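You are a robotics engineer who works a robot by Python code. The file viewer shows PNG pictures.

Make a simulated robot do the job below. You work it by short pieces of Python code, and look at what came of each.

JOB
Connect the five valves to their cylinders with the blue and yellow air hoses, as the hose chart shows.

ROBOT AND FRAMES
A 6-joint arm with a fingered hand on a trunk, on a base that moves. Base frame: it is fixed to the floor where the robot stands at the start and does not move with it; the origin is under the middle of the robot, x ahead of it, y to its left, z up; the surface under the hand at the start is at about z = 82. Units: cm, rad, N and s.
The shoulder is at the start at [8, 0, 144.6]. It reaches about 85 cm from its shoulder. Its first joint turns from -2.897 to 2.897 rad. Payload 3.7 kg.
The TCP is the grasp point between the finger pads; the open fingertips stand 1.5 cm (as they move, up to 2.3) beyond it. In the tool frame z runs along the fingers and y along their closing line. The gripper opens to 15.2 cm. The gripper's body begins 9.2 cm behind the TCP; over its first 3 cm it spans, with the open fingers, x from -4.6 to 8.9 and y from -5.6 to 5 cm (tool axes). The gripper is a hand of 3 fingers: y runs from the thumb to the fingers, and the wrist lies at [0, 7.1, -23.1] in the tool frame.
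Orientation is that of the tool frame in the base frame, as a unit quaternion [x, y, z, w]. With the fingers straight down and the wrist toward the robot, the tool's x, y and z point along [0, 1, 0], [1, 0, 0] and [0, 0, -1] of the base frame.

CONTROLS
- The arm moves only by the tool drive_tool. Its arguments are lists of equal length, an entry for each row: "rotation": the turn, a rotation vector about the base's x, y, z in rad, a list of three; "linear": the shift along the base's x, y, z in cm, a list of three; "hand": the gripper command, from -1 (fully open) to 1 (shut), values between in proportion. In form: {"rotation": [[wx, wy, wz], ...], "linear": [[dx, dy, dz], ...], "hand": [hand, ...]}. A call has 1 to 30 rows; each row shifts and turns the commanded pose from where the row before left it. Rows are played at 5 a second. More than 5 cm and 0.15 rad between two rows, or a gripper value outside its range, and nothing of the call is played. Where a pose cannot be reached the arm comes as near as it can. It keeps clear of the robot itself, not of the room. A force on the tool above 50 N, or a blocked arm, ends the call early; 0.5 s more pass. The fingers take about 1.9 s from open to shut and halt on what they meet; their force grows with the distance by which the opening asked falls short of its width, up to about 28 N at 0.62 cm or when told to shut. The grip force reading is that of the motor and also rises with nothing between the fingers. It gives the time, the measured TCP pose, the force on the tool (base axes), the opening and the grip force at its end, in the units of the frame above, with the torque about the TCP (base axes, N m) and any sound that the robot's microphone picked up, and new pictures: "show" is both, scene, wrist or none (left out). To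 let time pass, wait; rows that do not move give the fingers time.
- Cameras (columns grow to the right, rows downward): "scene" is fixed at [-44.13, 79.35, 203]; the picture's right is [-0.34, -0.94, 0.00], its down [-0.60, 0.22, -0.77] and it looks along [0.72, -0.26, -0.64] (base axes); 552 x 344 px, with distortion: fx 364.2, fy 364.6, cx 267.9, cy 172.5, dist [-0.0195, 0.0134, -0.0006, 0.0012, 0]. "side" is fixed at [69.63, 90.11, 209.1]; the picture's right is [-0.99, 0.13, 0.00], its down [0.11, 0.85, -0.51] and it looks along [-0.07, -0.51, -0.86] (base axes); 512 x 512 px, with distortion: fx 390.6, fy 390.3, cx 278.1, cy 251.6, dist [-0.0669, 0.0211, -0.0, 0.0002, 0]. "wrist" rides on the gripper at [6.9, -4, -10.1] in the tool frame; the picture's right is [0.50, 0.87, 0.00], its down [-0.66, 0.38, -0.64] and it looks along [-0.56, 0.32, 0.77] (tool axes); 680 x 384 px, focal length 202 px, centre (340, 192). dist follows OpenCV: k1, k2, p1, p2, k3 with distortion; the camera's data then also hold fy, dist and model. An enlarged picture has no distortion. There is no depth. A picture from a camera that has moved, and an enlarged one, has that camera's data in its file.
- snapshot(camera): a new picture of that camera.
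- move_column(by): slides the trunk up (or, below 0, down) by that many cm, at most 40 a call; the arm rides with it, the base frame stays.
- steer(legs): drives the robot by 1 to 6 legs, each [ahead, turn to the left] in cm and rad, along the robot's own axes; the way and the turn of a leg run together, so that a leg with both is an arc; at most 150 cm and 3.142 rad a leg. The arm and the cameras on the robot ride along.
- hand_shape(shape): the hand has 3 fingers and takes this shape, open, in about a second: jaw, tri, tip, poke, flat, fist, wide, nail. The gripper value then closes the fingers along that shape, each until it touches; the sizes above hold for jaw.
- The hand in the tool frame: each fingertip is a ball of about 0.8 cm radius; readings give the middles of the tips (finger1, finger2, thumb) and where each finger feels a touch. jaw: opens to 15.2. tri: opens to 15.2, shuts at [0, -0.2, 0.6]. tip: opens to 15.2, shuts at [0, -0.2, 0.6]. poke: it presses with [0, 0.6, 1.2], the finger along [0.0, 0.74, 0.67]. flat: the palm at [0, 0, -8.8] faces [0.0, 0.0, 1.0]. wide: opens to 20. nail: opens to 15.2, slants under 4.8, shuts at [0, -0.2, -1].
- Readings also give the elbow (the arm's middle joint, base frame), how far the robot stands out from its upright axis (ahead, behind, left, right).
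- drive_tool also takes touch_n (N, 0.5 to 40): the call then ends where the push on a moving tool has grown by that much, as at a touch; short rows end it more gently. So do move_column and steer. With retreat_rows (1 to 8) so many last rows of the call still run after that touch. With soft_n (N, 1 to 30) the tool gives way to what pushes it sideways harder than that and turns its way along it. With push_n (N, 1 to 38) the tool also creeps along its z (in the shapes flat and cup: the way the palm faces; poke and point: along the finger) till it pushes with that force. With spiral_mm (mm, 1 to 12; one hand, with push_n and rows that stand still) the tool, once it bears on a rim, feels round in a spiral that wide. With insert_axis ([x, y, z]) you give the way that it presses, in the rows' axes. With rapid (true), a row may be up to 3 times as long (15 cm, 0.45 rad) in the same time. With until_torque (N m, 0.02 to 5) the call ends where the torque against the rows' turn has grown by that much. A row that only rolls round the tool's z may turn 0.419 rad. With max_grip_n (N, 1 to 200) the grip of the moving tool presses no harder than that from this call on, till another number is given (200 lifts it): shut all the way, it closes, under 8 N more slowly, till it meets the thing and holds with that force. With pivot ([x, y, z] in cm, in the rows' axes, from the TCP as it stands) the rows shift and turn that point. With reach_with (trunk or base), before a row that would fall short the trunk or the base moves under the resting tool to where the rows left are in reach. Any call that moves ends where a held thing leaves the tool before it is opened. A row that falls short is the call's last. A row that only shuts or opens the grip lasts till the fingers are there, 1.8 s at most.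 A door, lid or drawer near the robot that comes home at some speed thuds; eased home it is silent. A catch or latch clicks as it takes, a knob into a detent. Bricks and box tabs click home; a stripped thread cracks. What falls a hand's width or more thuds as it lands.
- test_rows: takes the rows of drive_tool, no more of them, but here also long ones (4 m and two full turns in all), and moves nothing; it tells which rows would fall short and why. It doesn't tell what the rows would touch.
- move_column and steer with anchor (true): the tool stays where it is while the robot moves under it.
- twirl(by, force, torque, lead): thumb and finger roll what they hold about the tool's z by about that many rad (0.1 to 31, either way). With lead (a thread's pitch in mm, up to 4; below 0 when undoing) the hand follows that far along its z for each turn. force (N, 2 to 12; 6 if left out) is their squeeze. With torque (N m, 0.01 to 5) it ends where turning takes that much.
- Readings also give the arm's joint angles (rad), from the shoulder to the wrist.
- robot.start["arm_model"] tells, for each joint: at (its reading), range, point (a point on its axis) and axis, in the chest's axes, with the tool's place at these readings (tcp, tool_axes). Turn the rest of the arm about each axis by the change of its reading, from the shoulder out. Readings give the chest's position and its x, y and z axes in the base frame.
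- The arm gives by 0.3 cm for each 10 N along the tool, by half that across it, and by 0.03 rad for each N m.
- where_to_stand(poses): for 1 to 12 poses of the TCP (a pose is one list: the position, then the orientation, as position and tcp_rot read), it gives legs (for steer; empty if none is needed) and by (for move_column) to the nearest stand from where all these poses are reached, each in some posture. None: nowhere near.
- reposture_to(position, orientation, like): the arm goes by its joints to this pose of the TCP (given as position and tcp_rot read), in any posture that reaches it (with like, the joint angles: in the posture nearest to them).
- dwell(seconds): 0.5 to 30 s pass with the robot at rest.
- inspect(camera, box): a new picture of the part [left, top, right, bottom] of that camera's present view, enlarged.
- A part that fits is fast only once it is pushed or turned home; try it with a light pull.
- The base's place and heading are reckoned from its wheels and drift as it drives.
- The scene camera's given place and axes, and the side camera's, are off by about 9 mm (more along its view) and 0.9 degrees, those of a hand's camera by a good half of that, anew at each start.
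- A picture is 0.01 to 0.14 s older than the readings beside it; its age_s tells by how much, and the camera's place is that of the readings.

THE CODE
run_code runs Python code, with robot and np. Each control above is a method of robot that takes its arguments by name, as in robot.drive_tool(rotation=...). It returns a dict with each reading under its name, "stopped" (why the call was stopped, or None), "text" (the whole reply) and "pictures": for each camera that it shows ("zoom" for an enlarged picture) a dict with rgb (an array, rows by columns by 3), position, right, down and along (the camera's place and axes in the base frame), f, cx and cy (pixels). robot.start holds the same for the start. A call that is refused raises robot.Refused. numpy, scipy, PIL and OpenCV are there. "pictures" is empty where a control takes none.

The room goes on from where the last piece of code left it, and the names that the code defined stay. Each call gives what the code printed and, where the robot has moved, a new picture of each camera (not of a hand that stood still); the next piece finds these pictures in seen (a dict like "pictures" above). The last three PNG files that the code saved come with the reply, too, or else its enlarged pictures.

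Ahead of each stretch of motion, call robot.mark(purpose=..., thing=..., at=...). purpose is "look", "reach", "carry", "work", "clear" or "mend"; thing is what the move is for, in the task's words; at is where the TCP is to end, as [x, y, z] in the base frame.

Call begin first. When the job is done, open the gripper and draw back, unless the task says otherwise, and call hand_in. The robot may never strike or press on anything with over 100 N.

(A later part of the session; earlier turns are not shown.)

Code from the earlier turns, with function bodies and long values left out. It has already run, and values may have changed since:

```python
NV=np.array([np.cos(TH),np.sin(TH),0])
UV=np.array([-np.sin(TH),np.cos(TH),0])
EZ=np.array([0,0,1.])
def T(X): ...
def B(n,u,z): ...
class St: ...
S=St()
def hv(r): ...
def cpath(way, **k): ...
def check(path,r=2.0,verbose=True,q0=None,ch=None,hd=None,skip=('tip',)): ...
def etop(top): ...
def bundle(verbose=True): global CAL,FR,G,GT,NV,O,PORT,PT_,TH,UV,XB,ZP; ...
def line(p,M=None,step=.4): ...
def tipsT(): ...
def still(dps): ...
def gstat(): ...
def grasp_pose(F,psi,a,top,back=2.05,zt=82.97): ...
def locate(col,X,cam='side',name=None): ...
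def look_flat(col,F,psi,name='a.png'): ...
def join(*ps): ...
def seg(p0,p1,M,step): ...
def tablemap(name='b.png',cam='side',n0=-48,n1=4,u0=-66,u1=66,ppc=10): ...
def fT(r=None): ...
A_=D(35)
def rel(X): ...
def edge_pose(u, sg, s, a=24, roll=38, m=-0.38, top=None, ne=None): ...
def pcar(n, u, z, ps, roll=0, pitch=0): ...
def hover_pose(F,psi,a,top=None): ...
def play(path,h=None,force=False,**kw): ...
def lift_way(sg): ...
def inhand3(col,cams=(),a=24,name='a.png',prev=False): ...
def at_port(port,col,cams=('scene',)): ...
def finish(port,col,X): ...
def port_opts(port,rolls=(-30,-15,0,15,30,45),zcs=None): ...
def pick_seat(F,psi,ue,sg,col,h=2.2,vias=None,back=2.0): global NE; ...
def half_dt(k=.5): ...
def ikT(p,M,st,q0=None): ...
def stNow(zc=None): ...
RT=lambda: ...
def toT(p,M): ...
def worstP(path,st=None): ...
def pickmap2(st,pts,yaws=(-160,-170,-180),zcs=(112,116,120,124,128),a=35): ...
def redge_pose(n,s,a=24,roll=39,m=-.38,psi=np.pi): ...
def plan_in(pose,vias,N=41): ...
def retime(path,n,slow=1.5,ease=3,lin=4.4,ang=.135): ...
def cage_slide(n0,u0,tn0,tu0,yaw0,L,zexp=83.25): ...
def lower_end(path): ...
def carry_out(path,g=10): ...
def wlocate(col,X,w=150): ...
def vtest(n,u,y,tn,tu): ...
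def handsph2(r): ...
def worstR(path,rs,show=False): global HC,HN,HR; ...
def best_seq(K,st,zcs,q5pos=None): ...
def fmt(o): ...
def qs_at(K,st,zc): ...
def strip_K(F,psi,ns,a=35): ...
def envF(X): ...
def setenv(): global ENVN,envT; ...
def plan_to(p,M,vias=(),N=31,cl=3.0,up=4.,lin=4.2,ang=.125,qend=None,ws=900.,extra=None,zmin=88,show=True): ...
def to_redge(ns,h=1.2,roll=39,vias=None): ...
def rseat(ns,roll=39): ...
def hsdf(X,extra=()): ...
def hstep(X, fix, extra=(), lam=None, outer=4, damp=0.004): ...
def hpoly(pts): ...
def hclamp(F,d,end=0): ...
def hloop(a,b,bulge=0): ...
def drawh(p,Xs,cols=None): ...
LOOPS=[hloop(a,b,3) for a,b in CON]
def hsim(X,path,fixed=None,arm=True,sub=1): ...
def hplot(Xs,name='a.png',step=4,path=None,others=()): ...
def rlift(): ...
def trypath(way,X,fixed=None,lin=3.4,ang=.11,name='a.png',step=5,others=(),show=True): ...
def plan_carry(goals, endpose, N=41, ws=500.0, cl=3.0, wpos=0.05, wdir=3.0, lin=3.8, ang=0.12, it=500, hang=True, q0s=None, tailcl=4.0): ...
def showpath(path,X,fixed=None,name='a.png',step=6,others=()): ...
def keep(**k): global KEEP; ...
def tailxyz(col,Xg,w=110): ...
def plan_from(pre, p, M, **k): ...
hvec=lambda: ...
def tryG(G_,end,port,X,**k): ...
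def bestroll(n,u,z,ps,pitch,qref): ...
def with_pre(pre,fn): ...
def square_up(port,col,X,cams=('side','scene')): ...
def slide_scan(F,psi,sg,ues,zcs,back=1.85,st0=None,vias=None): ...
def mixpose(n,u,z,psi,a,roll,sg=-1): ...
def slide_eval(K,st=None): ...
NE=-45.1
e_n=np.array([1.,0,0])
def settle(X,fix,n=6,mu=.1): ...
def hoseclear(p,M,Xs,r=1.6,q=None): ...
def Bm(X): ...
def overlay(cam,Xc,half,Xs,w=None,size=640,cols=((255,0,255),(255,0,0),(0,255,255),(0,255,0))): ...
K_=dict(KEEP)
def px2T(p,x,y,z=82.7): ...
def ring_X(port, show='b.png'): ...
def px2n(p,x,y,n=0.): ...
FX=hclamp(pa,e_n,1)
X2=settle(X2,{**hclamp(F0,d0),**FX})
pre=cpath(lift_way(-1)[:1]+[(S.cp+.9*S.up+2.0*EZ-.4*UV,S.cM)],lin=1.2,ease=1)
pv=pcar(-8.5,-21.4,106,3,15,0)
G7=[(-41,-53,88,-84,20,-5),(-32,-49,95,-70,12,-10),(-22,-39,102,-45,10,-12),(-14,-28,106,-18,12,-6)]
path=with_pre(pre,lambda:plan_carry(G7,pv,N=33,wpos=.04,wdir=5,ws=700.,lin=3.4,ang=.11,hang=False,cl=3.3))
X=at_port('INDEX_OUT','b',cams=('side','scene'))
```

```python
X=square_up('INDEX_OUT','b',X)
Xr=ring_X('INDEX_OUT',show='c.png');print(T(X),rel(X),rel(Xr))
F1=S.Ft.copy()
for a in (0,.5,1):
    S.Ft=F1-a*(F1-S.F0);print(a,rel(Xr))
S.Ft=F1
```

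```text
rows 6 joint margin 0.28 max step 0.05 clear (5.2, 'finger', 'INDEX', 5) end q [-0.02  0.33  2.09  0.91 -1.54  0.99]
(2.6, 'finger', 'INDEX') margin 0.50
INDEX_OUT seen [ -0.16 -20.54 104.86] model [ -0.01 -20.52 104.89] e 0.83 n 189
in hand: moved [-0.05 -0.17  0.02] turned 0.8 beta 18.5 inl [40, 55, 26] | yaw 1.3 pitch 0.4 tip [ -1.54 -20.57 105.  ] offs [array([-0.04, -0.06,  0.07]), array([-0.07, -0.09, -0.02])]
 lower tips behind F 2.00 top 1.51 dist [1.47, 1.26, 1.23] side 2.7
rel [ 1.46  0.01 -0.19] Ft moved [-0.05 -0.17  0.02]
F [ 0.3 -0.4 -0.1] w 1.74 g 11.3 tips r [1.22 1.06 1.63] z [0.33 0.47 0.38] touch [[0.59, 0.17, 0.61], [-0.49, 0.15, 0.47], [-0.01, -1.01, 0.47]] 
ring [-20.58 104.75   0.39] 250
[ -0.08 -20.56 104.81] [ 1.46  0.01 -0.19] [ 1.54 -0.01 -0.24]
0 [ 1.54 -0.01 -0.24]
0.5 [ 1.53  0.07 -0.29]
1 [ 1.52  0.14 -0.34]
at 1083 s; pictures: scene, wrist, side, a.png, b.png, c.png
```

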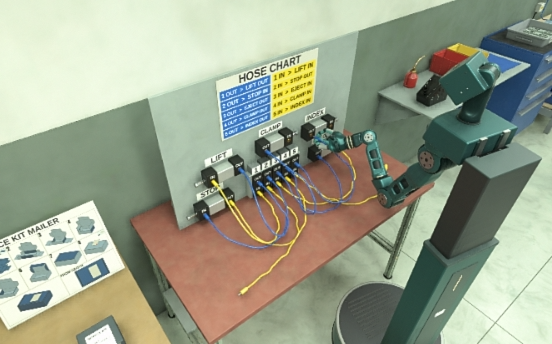

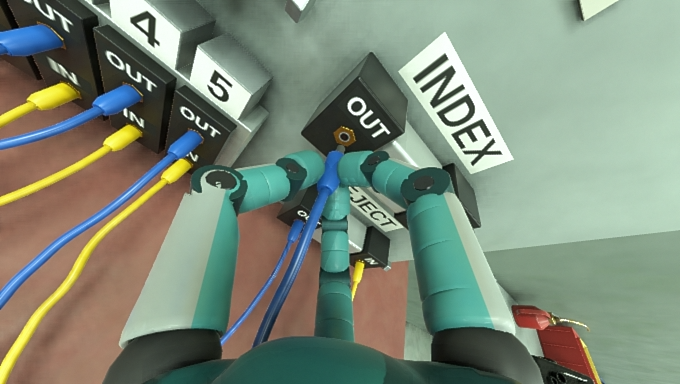

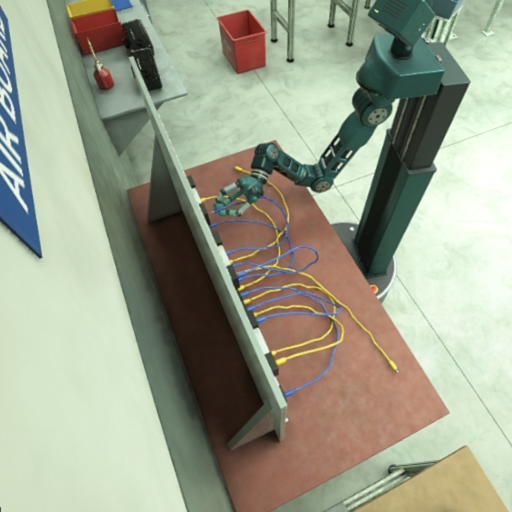

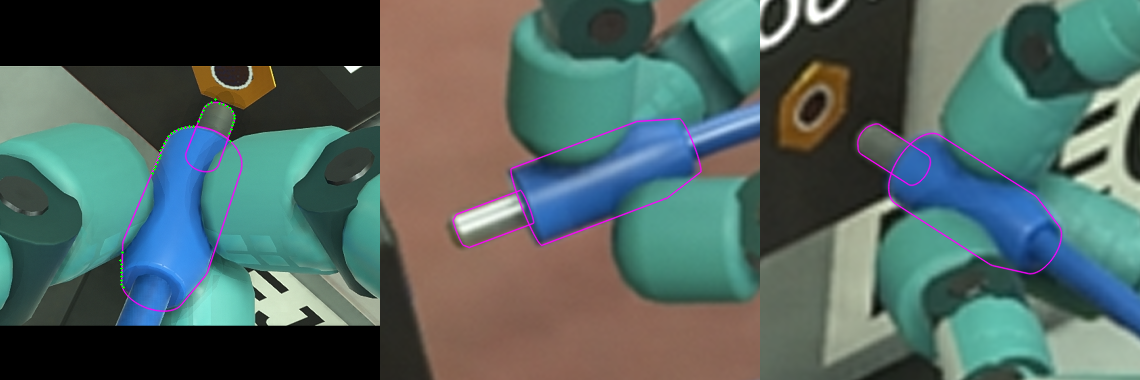

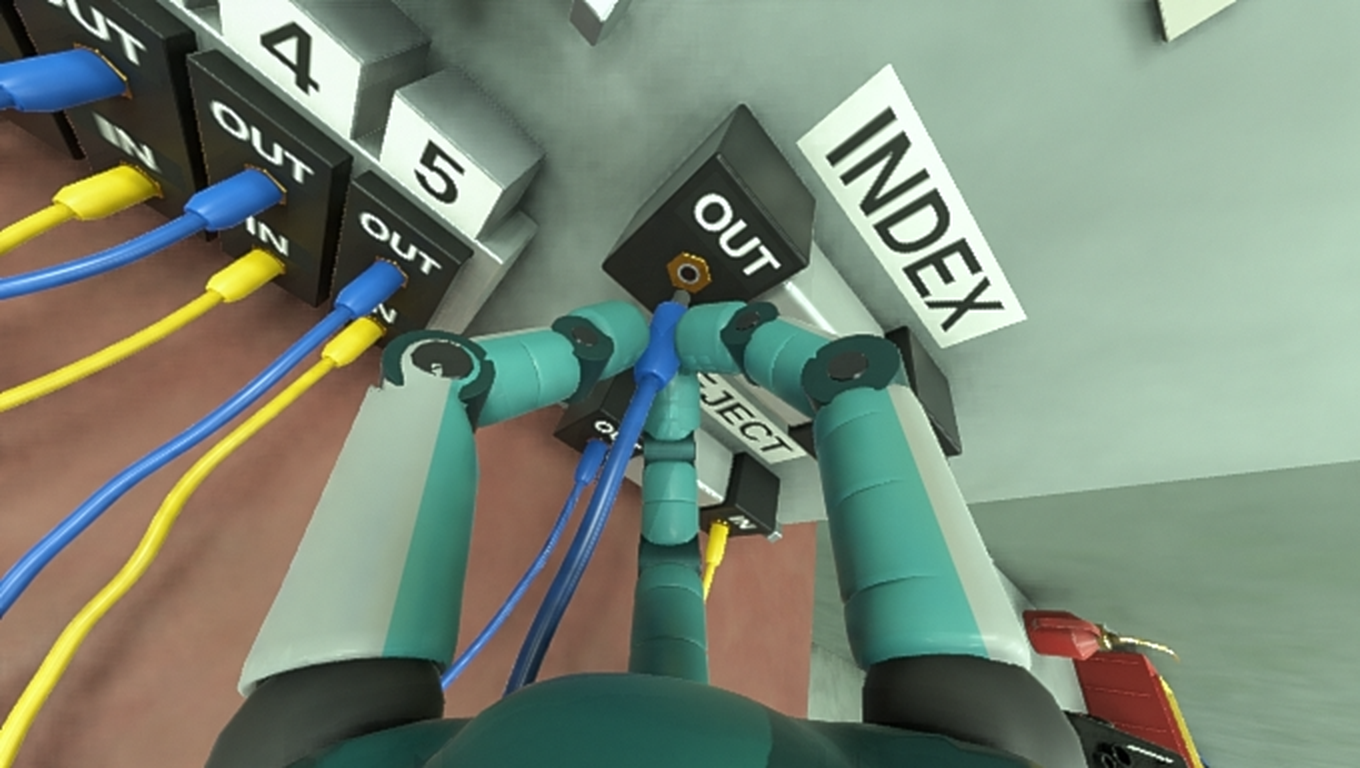

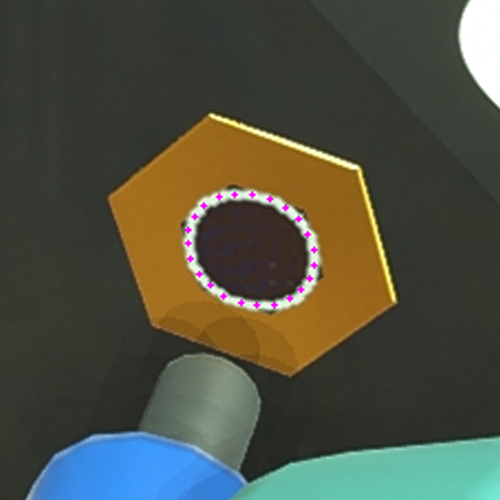

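```python
S.Ft=S.Ft-.25*(S.Ft-S.F0); ok=finish('INDEX_OUT','b',X);print(ok)
```

```text
entered 0.38, stopped False F [-3.2  -0.66  2.3 ] w 1.67 g 16.6 tips r [1.22 1.06 1.44] z [0.33 0.47 0.51] touch [[0.66, 0.26, 0.77], [-0.44, 0.1, 0.43], [-0.03, -1.0, 0.38]] 
HEARD snap
 push 1.08 moved 0.78 [-10.6  -1.3   2.7] snap
F [-10.64  -1.27   2.7 ] w 1.77 g 24.4 tips r [1.02 1.02 1.52] z [0.37 0.38 0.39] touch [[0.65, 0.14, 0.72], [-0.56, 0.23, 0.43], [0.01, -0.93, 0.39]] 
pull [7.2 0.3 3.4] moved -0.10
F [0.25 0.14 0.6 ] w 2.88 g 0.1 tips r [2.15 2.14 2.14] z [0.48 0.58 0.53] touch None 
gap 0.13 yaw -0.0 pitch 1.7 inl [98]
18 seated
True
at 1091 s; pictures: scene, wrist, side, a.png, c.png
```

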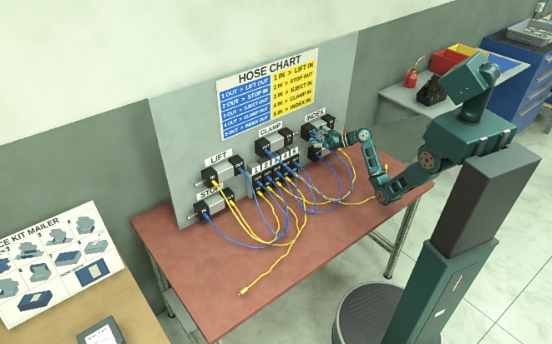

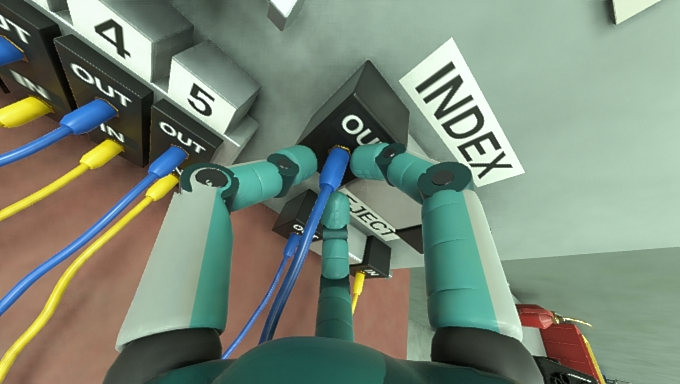

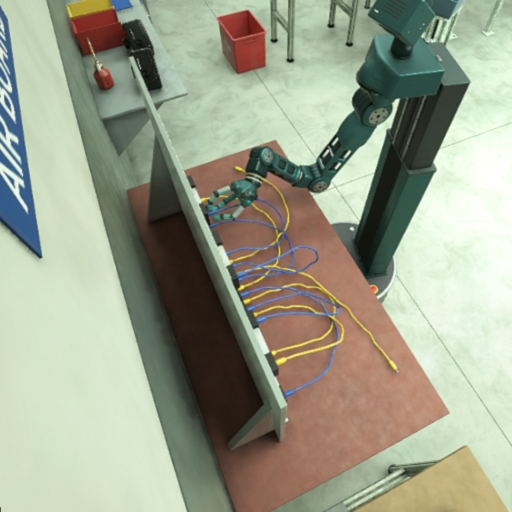

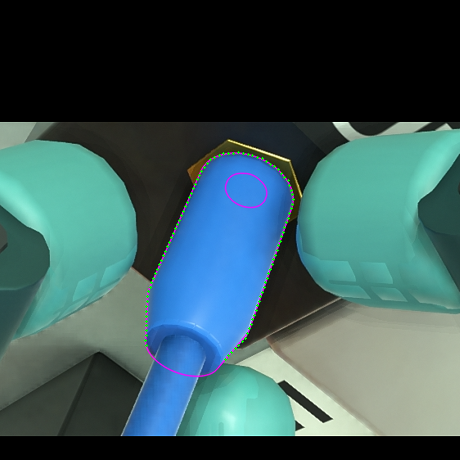

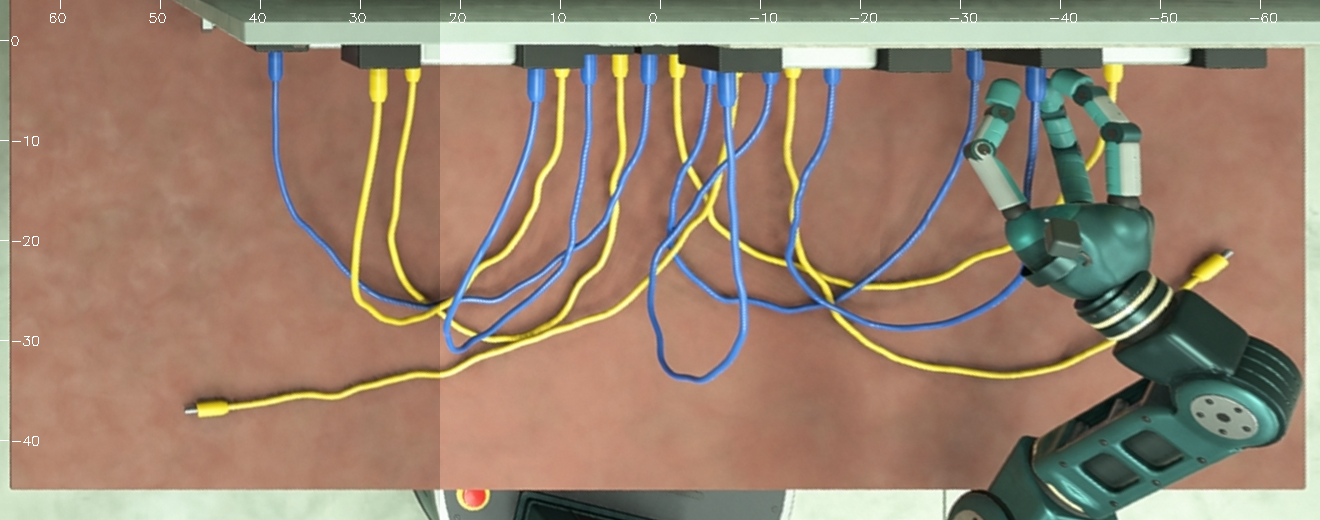

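```python
Fy,psiy,im1=locate('y',B(-21.8,-55.7,82.7),name='a.png')
LOOP_IO=hloop('5O','INDEX_OUT',-2);print(LOOP_IO[::4].round(0).tolist())
K_['io']=([-22,-24,70],[0,-17,104]);K_['io2']=([-28,-24,70],[0,-10,95]);keep(**K_)
HC,HR,HN=handsph2(2.0);S.thing='yellow hose'
ph,Mh=hover_pose(Fy,psiy,A_)
upv=S.cM@etop(30);print(RT().T@upv)
pre=[(S.cp-2.5*NV+2.3*EZ-.8*UV,S.cM),(S.cp-5*NV+4.6*EZ-4*UV,S.cM)]
path=plan_from(pre,ph,Mh,up=3,cl=3.,zmin=0)
q=S.q
for i,(p,M) in enumerate(zip(*path)):
    q=ikT(*toT(p,M),stNow(),q)
    if i%2==0 or i<6: print(i,T(p).round(0),q.round(2),[o[:2] for o in hoseclear(p,M,LOOPS[4:6]+[LOOP_IO],q=q)])
pg=grasp_pose(Fy,psiy,A_,30,back=1.95)
for ue in (-51,-53):
    vias=[mixpose(-27,-54.3,84.6,-65,35,0),mixpose(-34,ue-2.4,84.7,-78,35,2),mixpose(-41.5,ue-1.6,84.9,-84,35,10),mixpose(-44.7,ue-.9,84.2,-86,28,33)]
    print(ue,slide_eval([pg]+vias+[edge_pose(ue,-1,1.9,roll=39,m=-.15)]))
```

```text
side F [-21.75 -55.68] yaw -49.4 e 0.49
[[0.0, -11.0, 92.0], [-11.0, -10.0, 89.0], [-20.0, -12.0, 83.0], [-26.0, -21.0, 84.0], [-22.0, -26.0, 93.0], [-13.0, -23.0, 101.0], [-3.0, -21.0, 105.0]]
[ 0.31 -0.26  0.91]
((2.9, 10, 'finger/io'), 'margin 0.30 elbow 1.97', 56)  every row is in reach
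((-1.26, 0, 'tip/io'), 'margin 0.31 elbow 1.97', 17) every row is in reach [[-3.0, -21.0, 106.0], [-6.0, -23.0, 109.0], [-9.0, -32.0, 108.0], [-13.0, -41.0, 101.0], [-18.0, -49.0, 94.0], [-23.0, -53.0, 88.0]]
0 [ -3. -21. 106.] [-0.05  0.37  2.04  0.87 -1.52  1.01] [(13.3, 'finger'), (17.6, 'fore'), (0.3, 'tip')]
1 [ -4. -21. 106.] [-0.03  0.37  2.08  0.88 -1.55  1.03] [(14.2, 'finger'), (18.1, 'fore'), (0.4, 'tip')]
2 [ -5. -22. 107.] [-0.01  0.37  2.13  0.9  -1.6   1.07] [(15.4, 'finger'), (18.7, 'fore'), (1.3, 'tip')]
3 [ -6. -23. 109.] [ 0.04  0.38  2.18  0.94 -1.65  1.1 ] [(16.8, 'finger'), (19.0, 'upper'), (2.6, 'tip')]
4 [ -7. -25. 109.] [ 0.1   0.39  2.22  0.97 -1.7   1.11] [(17.9, 'tip'), (19.3, 'upper'), (4.2, 'tip')]
5 [ -8. -28. 109.] [ 0.16  0.37  2.23  0.96 -1.7   1.11] [(17.9, 'tip'), (19.0, 'finger'), (5.0, 'finger')]
6 [ -9. -32. 108.] [ 0.21  0.34  2.23  0.93 -1.68  1.1 ] [(17.6, 'tip'), (17.5, 'finger'), (5.3, 'finger')]
8 [-11. -38. 104.] [ 0.32  0.27  2.21  0.85 -1.66  1.07] [(16.0, 'finger'), (13.7, 'tip'), (7.4, 'finger')]
10 [-14. -44.  99.] [ 0.42  0.21  2.17  0.76 -1.64  1.03] [(15.3, 'finger'), (10.8, 'tip'), (10.6, 'finger')]
12 [-18. -49.  94.] [ 0.51  0.15  2.12  0.67 -1.61  0.99] [(17.0, 'finger'), (9.8, 'finger'), (13.2, 'palm')]
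14 [-22. -53.  90.] [ 0.58  0.1   2.04  0.59 -1.56  0.94] [(19.7, 'finger'), (11.2, 'finger'), (15.4, 'cam')]
16 [-23. -53.  87.] [ 0.6   0.07  1.97  0.58 -1.48  0.89] [(19.1, 'cam'), (11.3, 'finger'), (15.4, 'cam')]
-51 (np.float64(2.8), np.float64(0.22), np.float64(0.27), np.float64(0.09), np.float64(1.0))
-53 (np.float64(4.2), np.float64(0.18), np.float64(0.31), np.float64(0.08), np.float64(1.0))
at 1091 s; pictures: scene, wrist, side, a.png
```

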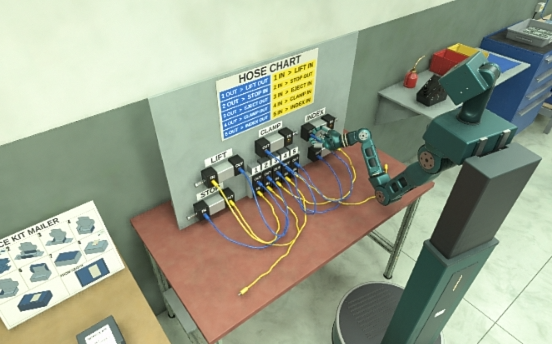

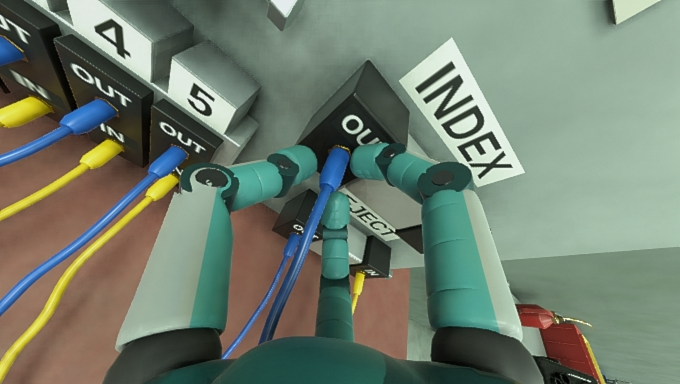

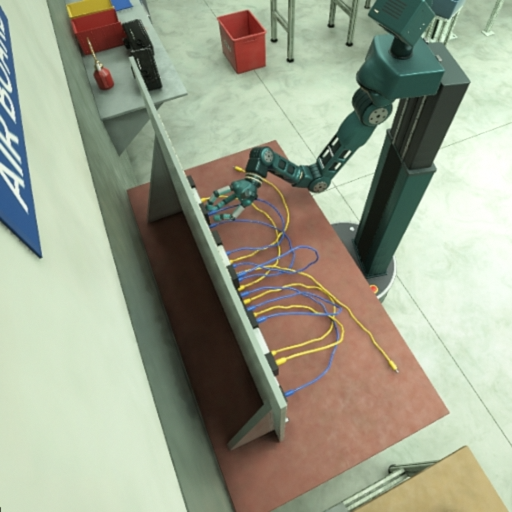

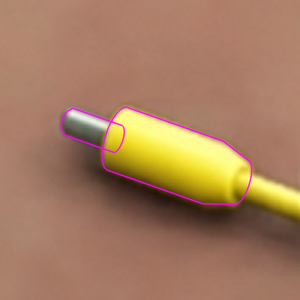

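```python
robot.mark(purpose='reach',thing='yellow hose',at=ph.tolist())
n=len(path[0]);r=play(path,[S.h]*7+[hv(1.62)]*(n-7));gstat()
Fw,pw=look_flat('y',Fy,psiy)
tablemap('c.png')
```

```text
F [ 1.62  0.58 -0.3 ] w 1.7 g 0.1 tips r [1.58 1.63 1.71] z [0.56 0.64 0.6 ] touch None 
flat [-21.92 -55.56] yaw -51.0 shift [-0.17  0.13] inl 64 e 0.53
at 1095 s; pictures: scene, wrist, side, a.png, c.png
```

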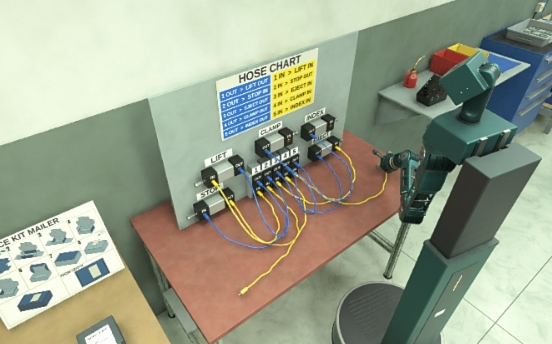

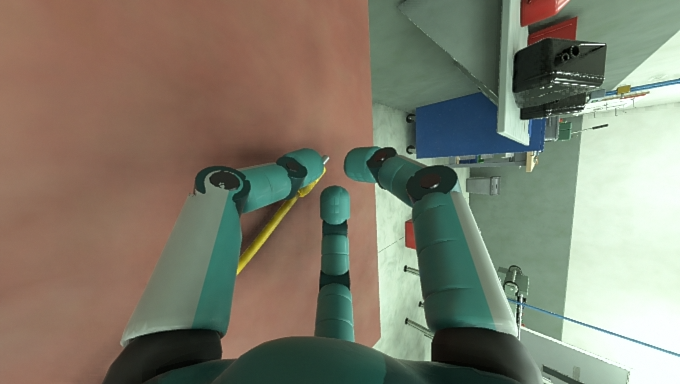

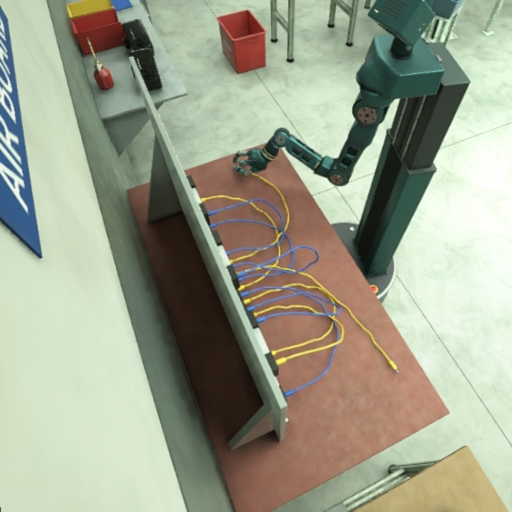

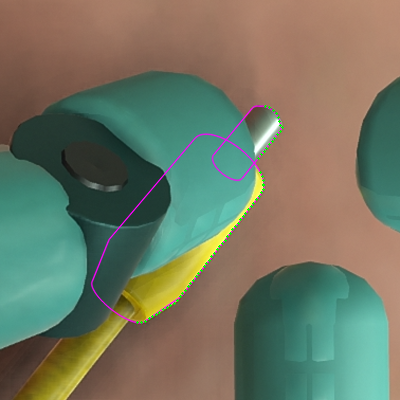

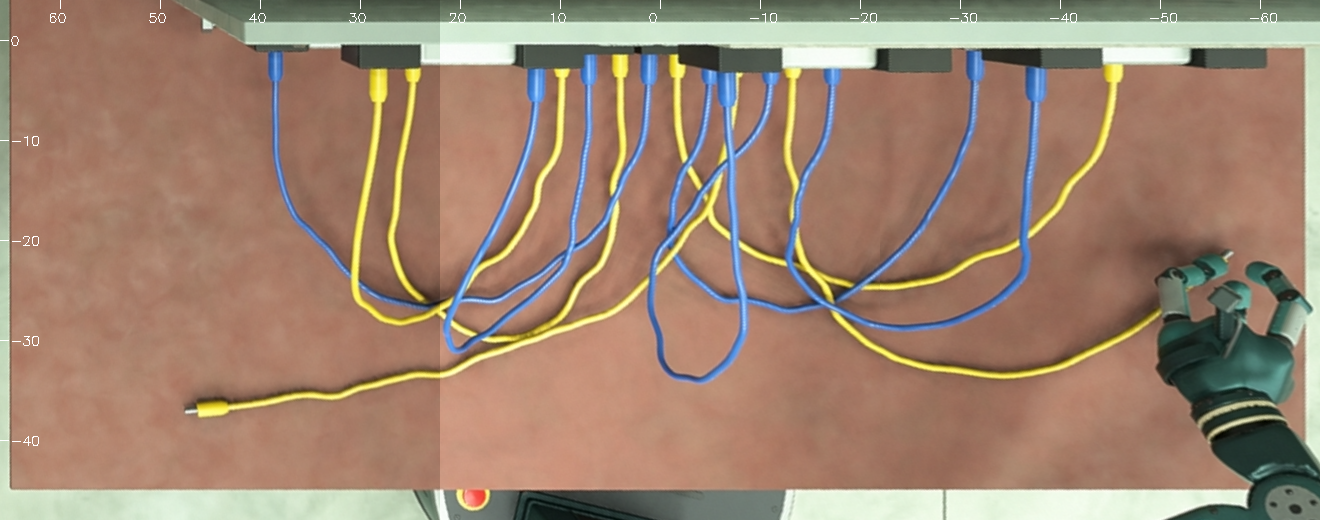

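```python
def weak_pick(F,psi,a,g=5,back=2.0):
    pg,Mg=grasp_pose(F,psi,a,S.top,back=back);pg=pg+(S.cp-S.p)
    # aim the two lower tips just over the table, from where they stand in the tool now
    lo=np.sort(((pg-(S.cp-S.p))+S.tips@Mg.T)[:,2])[:2];pg=pg+(82.92-lo.mean())*EZ
    robot.mark(purpose='reach',thing=S.thing,at=pg.tolist())
    r=play(join(line(pg+1.0*EZ,Mg,.7),seg(pg+1.0*EZ,pg,Mg,.34)));zt=np.sort(tipsT()[:,2])[:2]
    if zt.mean()>83.04 and fT()[2]<2:
        print('tips high',zt,fT());play(line(S.cp-(zt.mean()-82.9)*EZ,None,.12));zt=np.sort(tipsT()[:,2])[:2]
    r=play(still([0*EZ]*3),hv(1.24),max_grip_n=g);print('pinch: tips z',zt,end=' ');gstat()
    t=S.r.get('touch');lo=[i for i,t_ in enumerate((30,150,-90)) if t_!=S.top];rr=np.hypot(S.tips[lo,0],S.tips[lo,1]).mean()
    return bool(t) and sum(v is not None for v in t)>=2 and rr>1.42
print(S.cp-S.p,S.tips)
ue=-52
vias=[mixpose(-27,-54.4,84.5,-60,35,0),mixpose(-34,-54.6,84.6,-76,35,2),mixpose(-41.5,ue-1.8,84.9,-84,35,10),mixpose(-44.7,ue-.9,84.2,-86,28,33)]
pg=grasp_pose(Fw,pw,A_,30,back=2.0);print(np.sort((pg[0]+S.tips@pg[1].T)[:,2]))
ev=slide_eval([pg]+vias+[edge_pose(ue,-1,1.9,roll=39,m=-.15)]);print(ev,NE);assert ev[0]>2.5
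ok=pick_seat(Fw,pw,ue,-1,'y',vias=vias,back=2.0);print(ok)
```

```text
[ 0.12  0.14 -0.15] [[ 1.35  0.82  0.56]
 [-1.39  0.86  0.64]
 [-0.04 -1.71  0.6 ]]
[82.89 82.96 84.93]
(np.float64(3.6), np.float64(0.2), np.float64(0.29), np.float64(0.08), np.float64(1.1)) -45.47750810222779
pinch: tips z [82.89 82.9 ] F [0.57 0.57 3.  ] w 1.54 g 5.2 tips r [0.88 1.46 1.52] z [0.31 0.41 0.47] touch [None, [-1.09, 0.18, 0.65], [-0.43, -1.08, 0.8]] 
rows 24 joint margin 0.30 max step 0.11 clear (1.4, 'finger', 'table', 0) end q [ 1.37 -0.55  2.    1.51 -1.    0.29]
F [-0.88  0.56  0.  ] w 1.61 g 3.4 tips r [1.14 1.39 1.56] z [0.4  0.6  0.57] touch [None, [-1.09, 0.06, 0.59], [-0.45, -1.0, 0.63]] 
edge n -45.39 at u -59.9 slope -0.016 pts 54 -63.8 -55.9
NE -45.318501551623726
sunk, stopped False s 0.05 side 0.16
F [-2.56  1.97  5.2 ] w 1.87 g 0.0 tips r [1.4  1.65 1.6 ] z [0.4 0.5 0.5] touch [[0.73, 0.43, 0.71], None, [-0.12, -0.88, 0.37]] 
 tips [[-46.65, -52.38, 83.56], [-46.52, -51.59, 81.06], [-44.29, -51.58, 82.83]] touch [[-46.26, -52.44, 83.07], [-45.0, -51.57, 82.63]]
True
at 1105 s; pictures: scene, wrist, side, c.png, b.png
```

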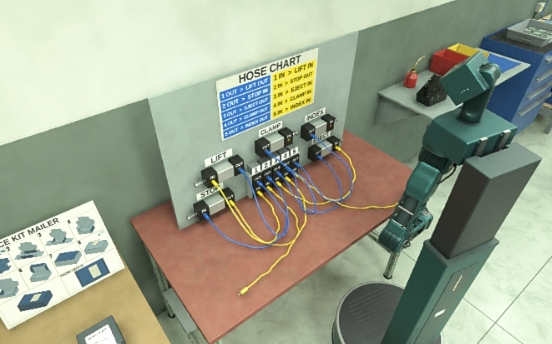

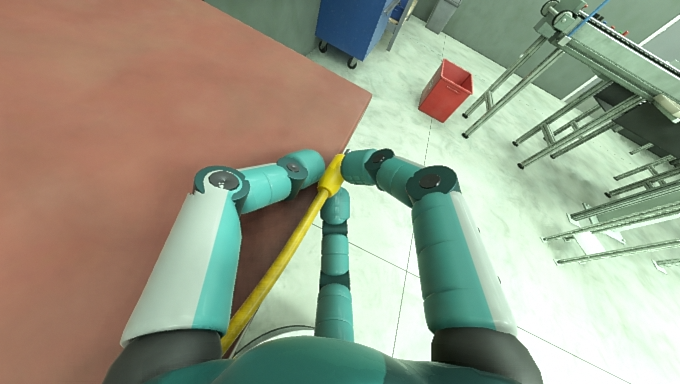

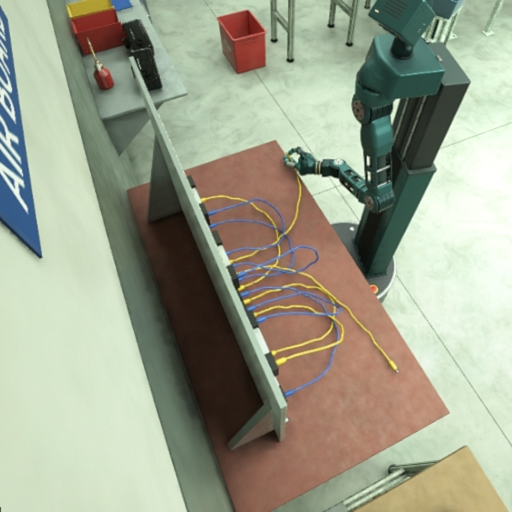

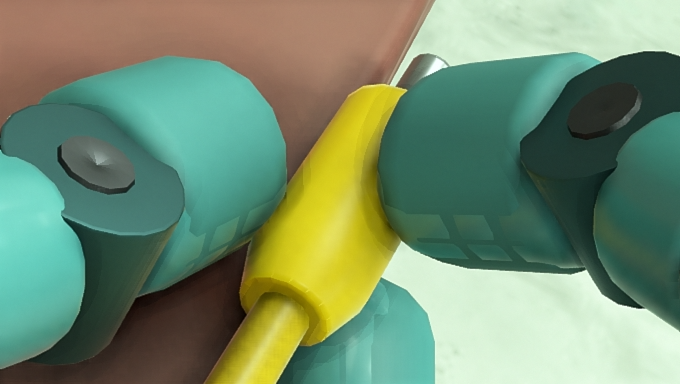

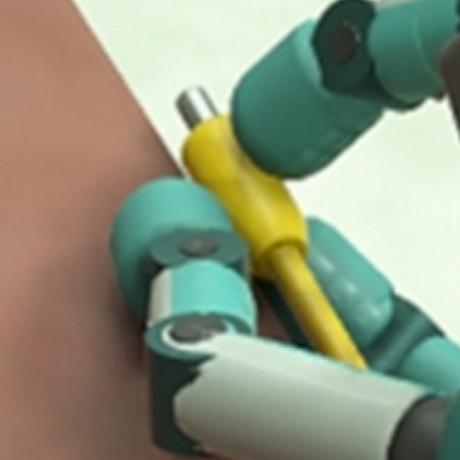

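```python
r=play(still([.05*S.up-.06*NV]*2+[0*EZ]*2),hv(1.0),max_grip_n=16);gstat()
inhand3('y',cams=('side',),name='b.png');half_dt(.4);print(S.Ft,S.dt)
HC,HR,HN=handsph2(1.3)
F0=T(S.p+S.M@S.Ft);d0=RT().T@S.M@S.dt;pa=PT_['5I']
X2=hpoly([F0,F0-7*d0,[-38,-30,82.3],[-24,-15,83],pa+[-8,0,-1],pa]);FX=hclamp(pa,e_n,1);X2=settle(X2,{**hclamp(F0,d0),**FX})
print(PT_['INDEX_IN']);port_opts('INDEX_IN',rolls=(-15,0,15,30),zcs=(128,))
pv=pcar(-8.5,-34.5,106,3,15,0)
G7=[(-41,-54,88,-84,20,-5),(-32,-52,95,-68,12,-10),(-22,-46,102,-42,10,-12),(-14,-39,106,-16,12,-6)]
pre=cpath(lift_way(-1)[:1]+[(S.cp+.9*S.up+2.0*EZ-.4*UV,S.cM)],lin=1.2,ease=1)
path=with_pre(pre,lambda:plan_carry(G7,pv,N=33,wpos=.04,wdir=5,ws=700.,lin=3.4,ang=.11,hang=False,cl=3.3));Xs=showpath(path,X2,fixed=FX,step=3,others=[LOOP_IO])
check(path,1.3)
q=S.q;cc=[]
for i,(p,M) in enumerate(zip(*path)):
    q=ikT(*toT(p,M),stNow(),q);cc.append(hoseclear(p,M,[LOOP_IO],q=q)[0][:2])
print(min(cc))
```

```text
F [-0.45 -0.5   0.8 ] w 1.64 g 12.6 tips r [1.49 0.99 1.41] z [0.56 0.31 0.52] touch [[0.82, 0.46, 0.7], [-0.34, 0.17, 0.45], [0.08, -0.87, 0.37]] 
in hand: moved [ 0.01 -0.   -0.01] turned 0.2 beta 21.2 inl [38, 33] | yaw -92.2 pitch -6.4 tip [-45.82 -54.98  82.35] offs [array([-0.16,  0.14, -0.1 ])]
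 lower tips behind F 2.01 top 1.11 dist [1.36, 1.24, 1.15] side -5.6
[0.62 0.13 2.1 ] [0.26 0.22 0.94]
[ -0.01 -33.56 104.89]
roll -15: | 128 m0.07 e1.8 w-1.8 c2.5 
roll 0: | 128 m0.14 e1.7 w-1.8 c2.6 
roll 15: | 128 m0.23 e1.6 w-1.7 c2.5 
roll 30: | 128 m0.32 e1.5 w-1.6 c2.5 
0 [-46. -53.  83.] h-90 e-6 [ 1.3  -0.55  1.95  1.55 -0.92  0.24] m 0.60 s 0.02 (1.68, 'palm/table') (6.9, 'roll') tail [  0. -11.  86.]
3 [-46. -54.  85.] h-90 e-6 [ 1.32 -0.56  2.04  1.48 -0.95  0.34] m 0.52 s 0.02 (2.74, 'finger/table') (8.0, 'roll') tail [  0. -11.  86.]
6 [-44. -54.  88.] h-85 e-0 [ 1.27 -0.54  2.11  1.39 -0.97  0.33] m 0.46 s 0.04 (3.15, 'finger/table') (8.3, 'roll') tail [  0. -11.  86.]
9 [-36. -53.  92.] h-70 e6 [ 1.07 -0.43  2.19  1.25 -1.07  0.37] m 0.38 s 0.07 (3.17, 'upper/column') (8.1, 'roll') tail [  0. -11.  86.]
12 [-28. -50.  98.] h-54 e10 [ 0.87 -0.3   2.28  1.18 -1.2   0.5 ] m 0.29 s 0.06 (4.18, 'upper/column') (8.4, 'roll') tail [  0. -11.  86.]
15 [-21. -45. 103.] h-36 e11 [ 0.72 -0.1   2.32  1.19 -1.42  0.64] m 0.25 s 0.08 (8.51, 'upper/column') (8.8, 'roll') tail [  0. -11.  86.]
18 [-15. -40. 106.] h-17 e8 [ 0.6   0.14  2.23  1.25 -1.66  0.72] m 0.34 s 0.08 (8.66, 'finger/io') (9.2, 'roll') tail [  0. -11.  86.]
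21 [-10. -36. 106.] h-1 e2 [ 0.49  0.37  2.02  1.32 -1.85  0.77] m 0.15 s 0.07 (6.51, 'finger/io') (9.7, 'roll') tail [  0. -11.  86.]
23 [ -8. -34. 106.] h3 e-0 [ 0.46  0.43  1.95  1.34 -1.9   0.77] m 0.10 s 0.02 (6.08, 'finger/io') (9.9, 'roll') tail [  0. -11.  86.]
((1.68, 0, 'palm/table'), 'margin 0.10 elbow 1.95', 24) (6.9, 'roll') every row is in reach
rows 24 joint margin 0.10 max step 0.08 clear (1.5, 'palm', 'table', 0) end q [ 0.46  0.43  1.95  1.34 -1.9   0.77]
(8.0, 'finger')
at 1107 s; pictures: scene, wrist, side, b.png, a.png
```

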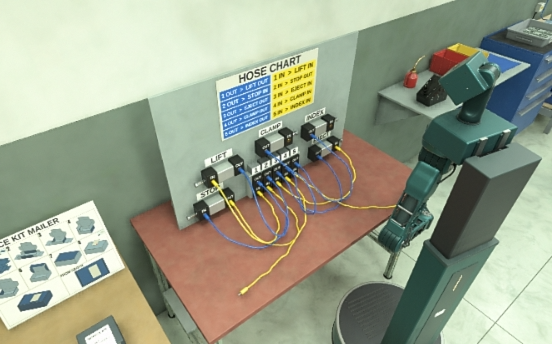

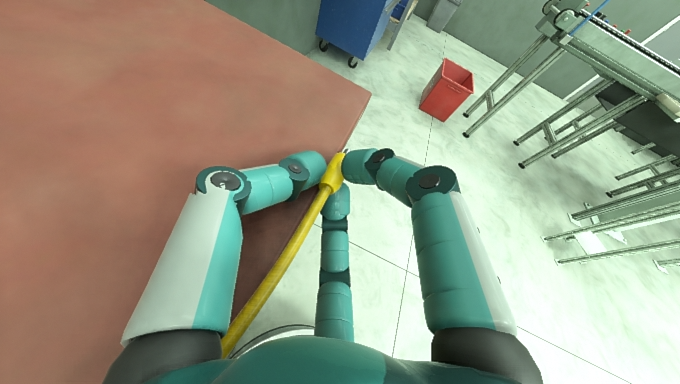

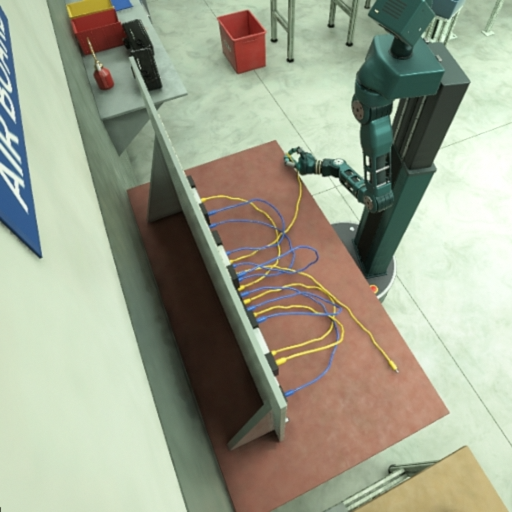

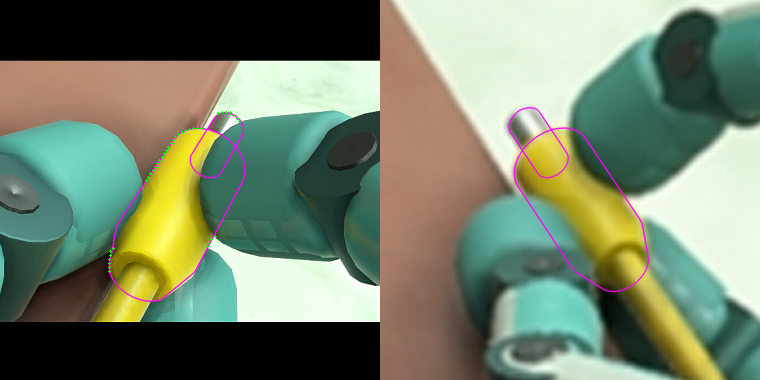

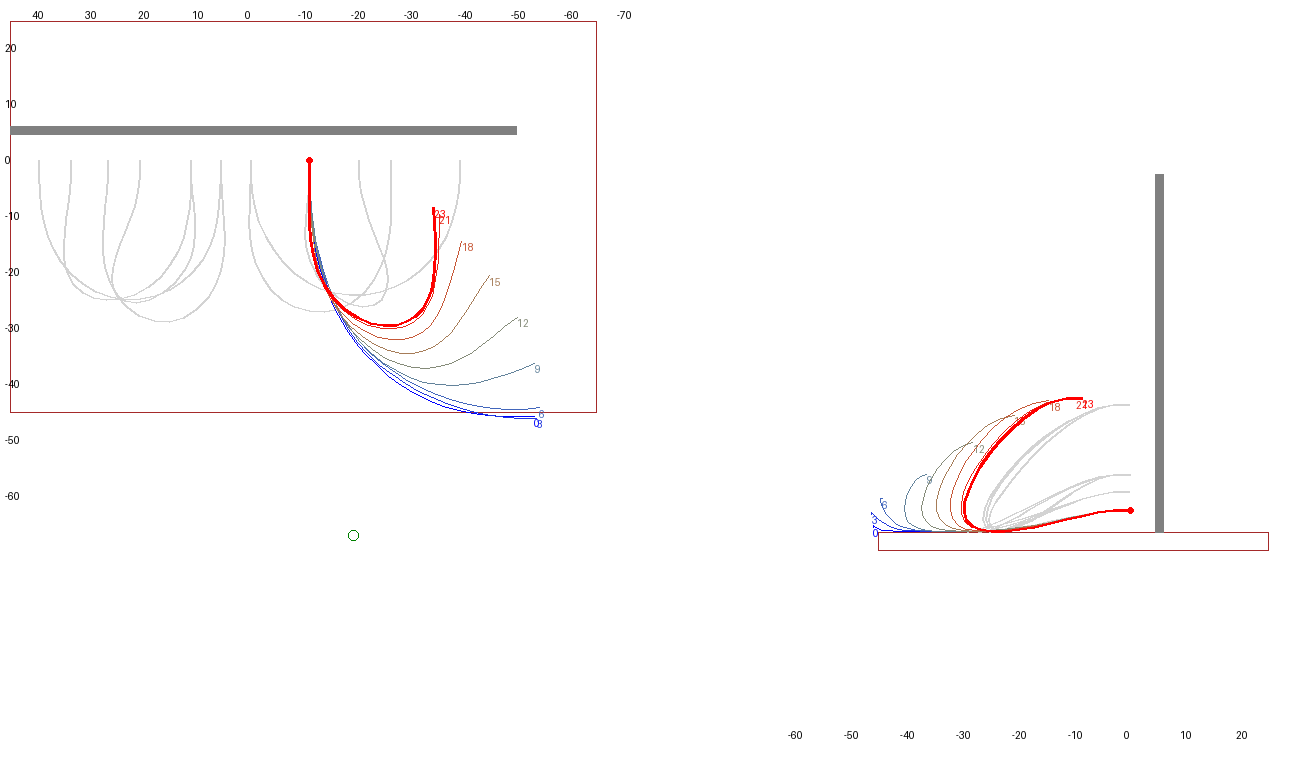

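```python
pv=pcar(-8.5,-34.3,106,-1,24,0)
G7=[(-41,-54,88,-84,22,-5),(-32,-52,95,-68,18,-10),(-22,-46,102,-42,18,-12),(-14,-39,106,-18,20,-6)]
path=with_pre(pre,lambda:plan_carry(G7,pv,N=33,wpos=.04,wdir=5,ws=700.,lin=3.4,ang=.11,hang=False,cl=3.3));print(worstP(path),worstP((path[0][5:],path[1][5:])))
o=check(path,1.3);assert o[0]>.15 and o[1]<.25
robot.mark(purpose='carry',thing='yellow hose to INDEX IN',at=path[0][-1].tolist())
r=play(path);gstat();X=at_port('INDEX_IN','y',cams=('side','scene'));print(S.Ft,S.dt)
```

```text
((1.68, 0, 'palm/table'), 'margin 0.22 elbow 1.95', 24) ((2.94, 0, 'finger/table'), 'margin 0.22 elbow 1.96', 19)
rows 24 joint margin 0.22 max step 0.08 clear (1.5, 'palm', 'table', 0) end q [ 0.46  0.38  1.96  1.4  -1.79  0.87]
F [0.37 0.21 0.5 ] w 1.52 g 16.5 tips r [1.38 0.94 1.41] z [0.35 0.51 0.52] touch [[0.83, 0.4, 0.6], [-0.4, 0.21, 0.34], [0.08, -0.81, 0.34]] 
ports [('INDEX_IN', [-0.25, 0.01, -0.07])]
INDEX_IN seen [ -0.11 -33.56 104.82] model [ -0.01 -33.56 104.88] e 0.30 n 160
in hand: moved [-0.18  0.1  -0.02] turned 3.2 beta 16.6 inl [36, 53, 32] | yaw 0.6 pitch -3.1 tip [ -7.24 -34.53 105.86] offs [array([-0.02, -0.05,  0.06]), array([-0.08, -0.11,  0.  ])]
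 lower tips behind F 1.82 top 1.41 dist [1.34, 1.06, 1.3] side -3.3
rel [ 7.18  0.97 -1.06]
[0.44 0.23 2.08] [0.21 0.19 0.96]
at 1112 s; pictures: scene, wrist, side, a.png, b.png
```

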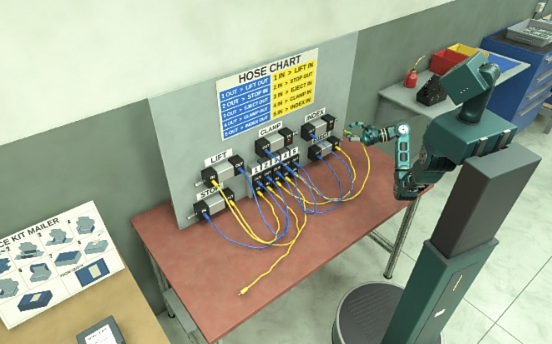

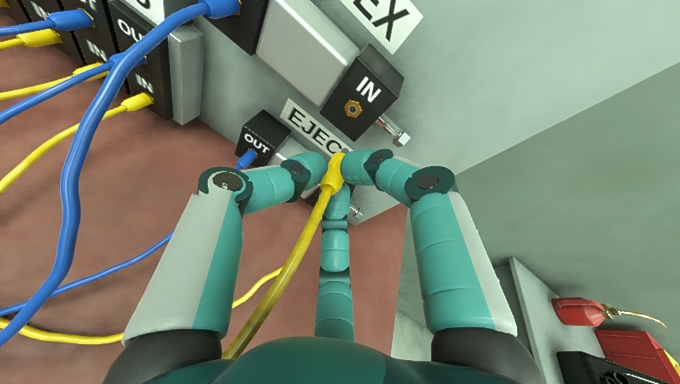

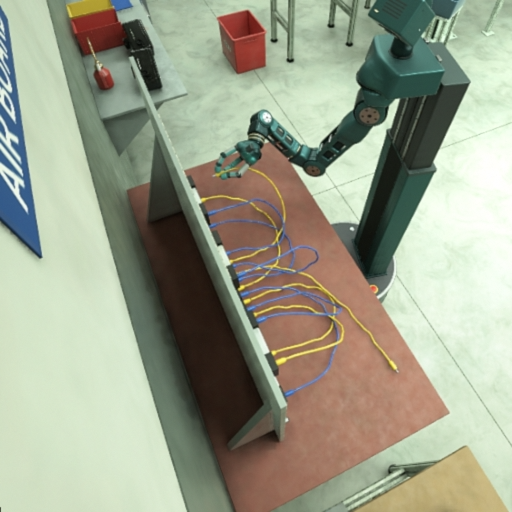

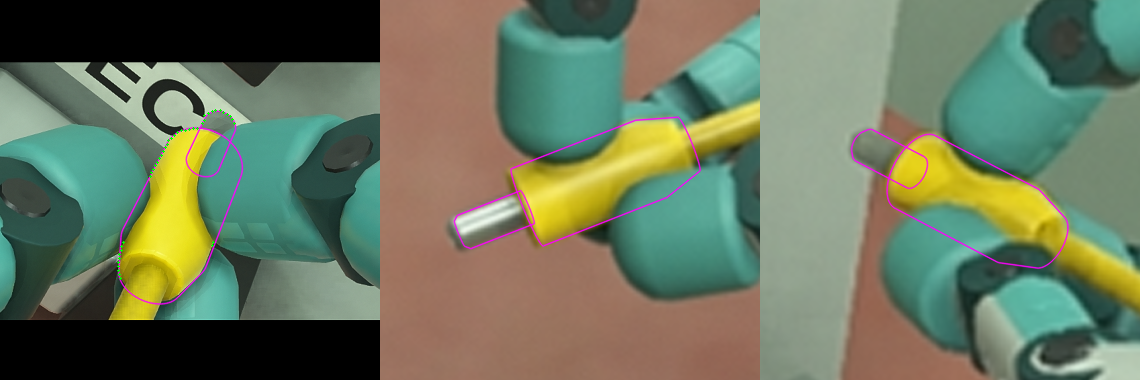

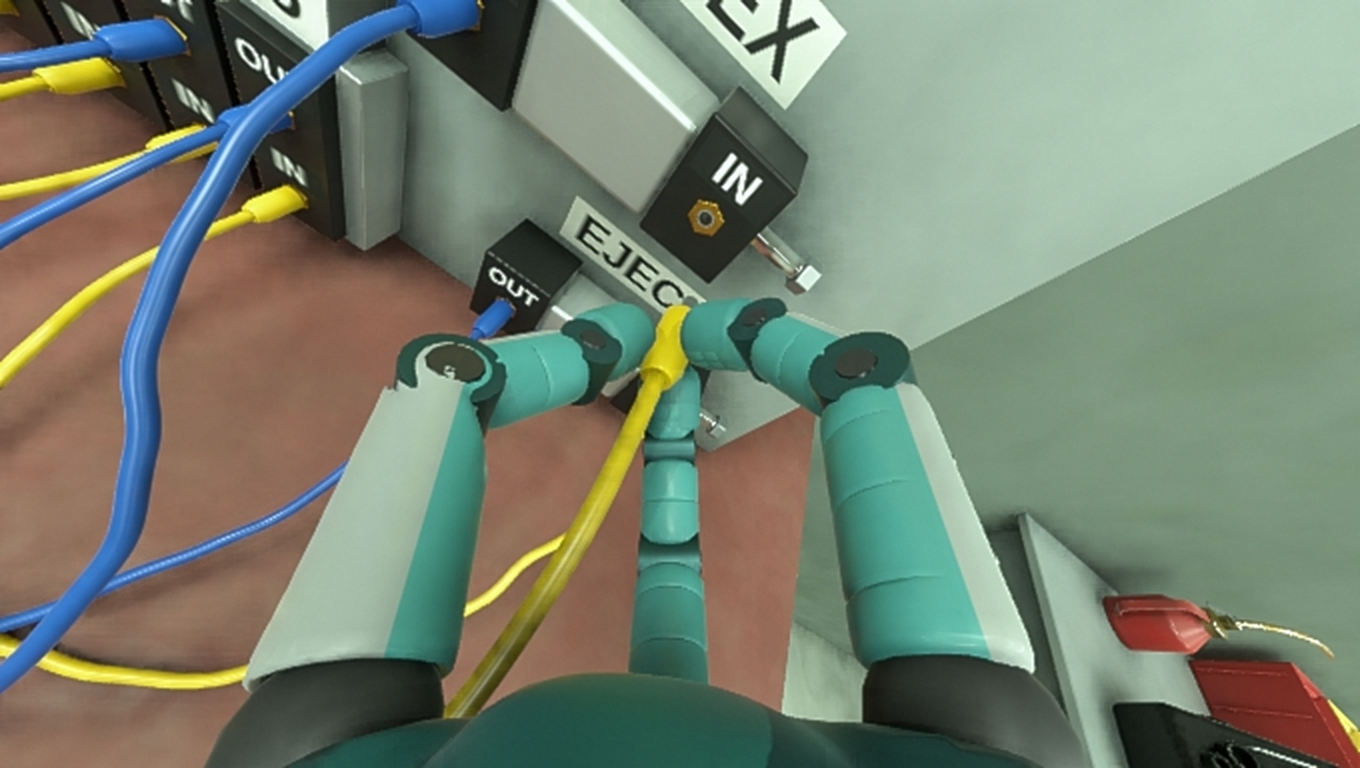

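```python
X=square_up('INDEX_IN','y',X)
Xr=ring_X('INDEX_IN',show='c.png');print(T(X),rel(X),rel(Xr))
F1=S.Ft.copy()
for a in (0,.5,1):
    S.Ft=F1-a*(F1-S.F0);print(a,rel(Xr))
S.Ft=F1
```

```text
rows 6 joint margin 0.23 max step 0.05 clear (5.4, 'finger', 'INDEX', 5) end q [ 0.36  0.43  1.77  1.32 -1.64  0.71]
(2.7, 'finger', 'INDEX') margin 0.41
INDEX_IN seen [ -0.08 -33.54 104.98] model [ -0.01 -33.56 104.88] e 0.33 n 194
in hand: moved [ 0.18 -0.01  0.08] turned 0.6 beta 16.2 inl [36, 47, 34] | yaw 0.7 pitch 0.1 tip [ -1.44 -33.69 104.79] offs [array([ 0.12, -0.06,  0.08]), array([ 0.03, -0.05,  0.09])]
 lower tips behind F 1.93 top 1.40 dist [1.23, 1.2, 1.32] side -2.8
rel [1.39 0.15 0.17] Ft moved [ 0.18 -0.01  0.08]
F [ 0.82  0.71 -0.9 ] w 1.45 g 16.0 tips r [1.42 0.94 1.41] z [0.48 0.51 0.52] touch [[0.77, 0.37, 0.56], [-0.42, 0.17, 0.37], [0.13, -0.86, 0.38]] 
ring [-33.54 104.93   0.39] 264
[ -0.04 -33.54 104.96] [1.39 0.15 0.17] [1.44 0.15 0.14]
0 [1.44 0.15 0.14]
0.5 [1.49 0.18 0.22]
1 [1.55 0.2  0.29]
at 1114 s; pictures: scene, wrist, side, a.png, b.png, c.png
```

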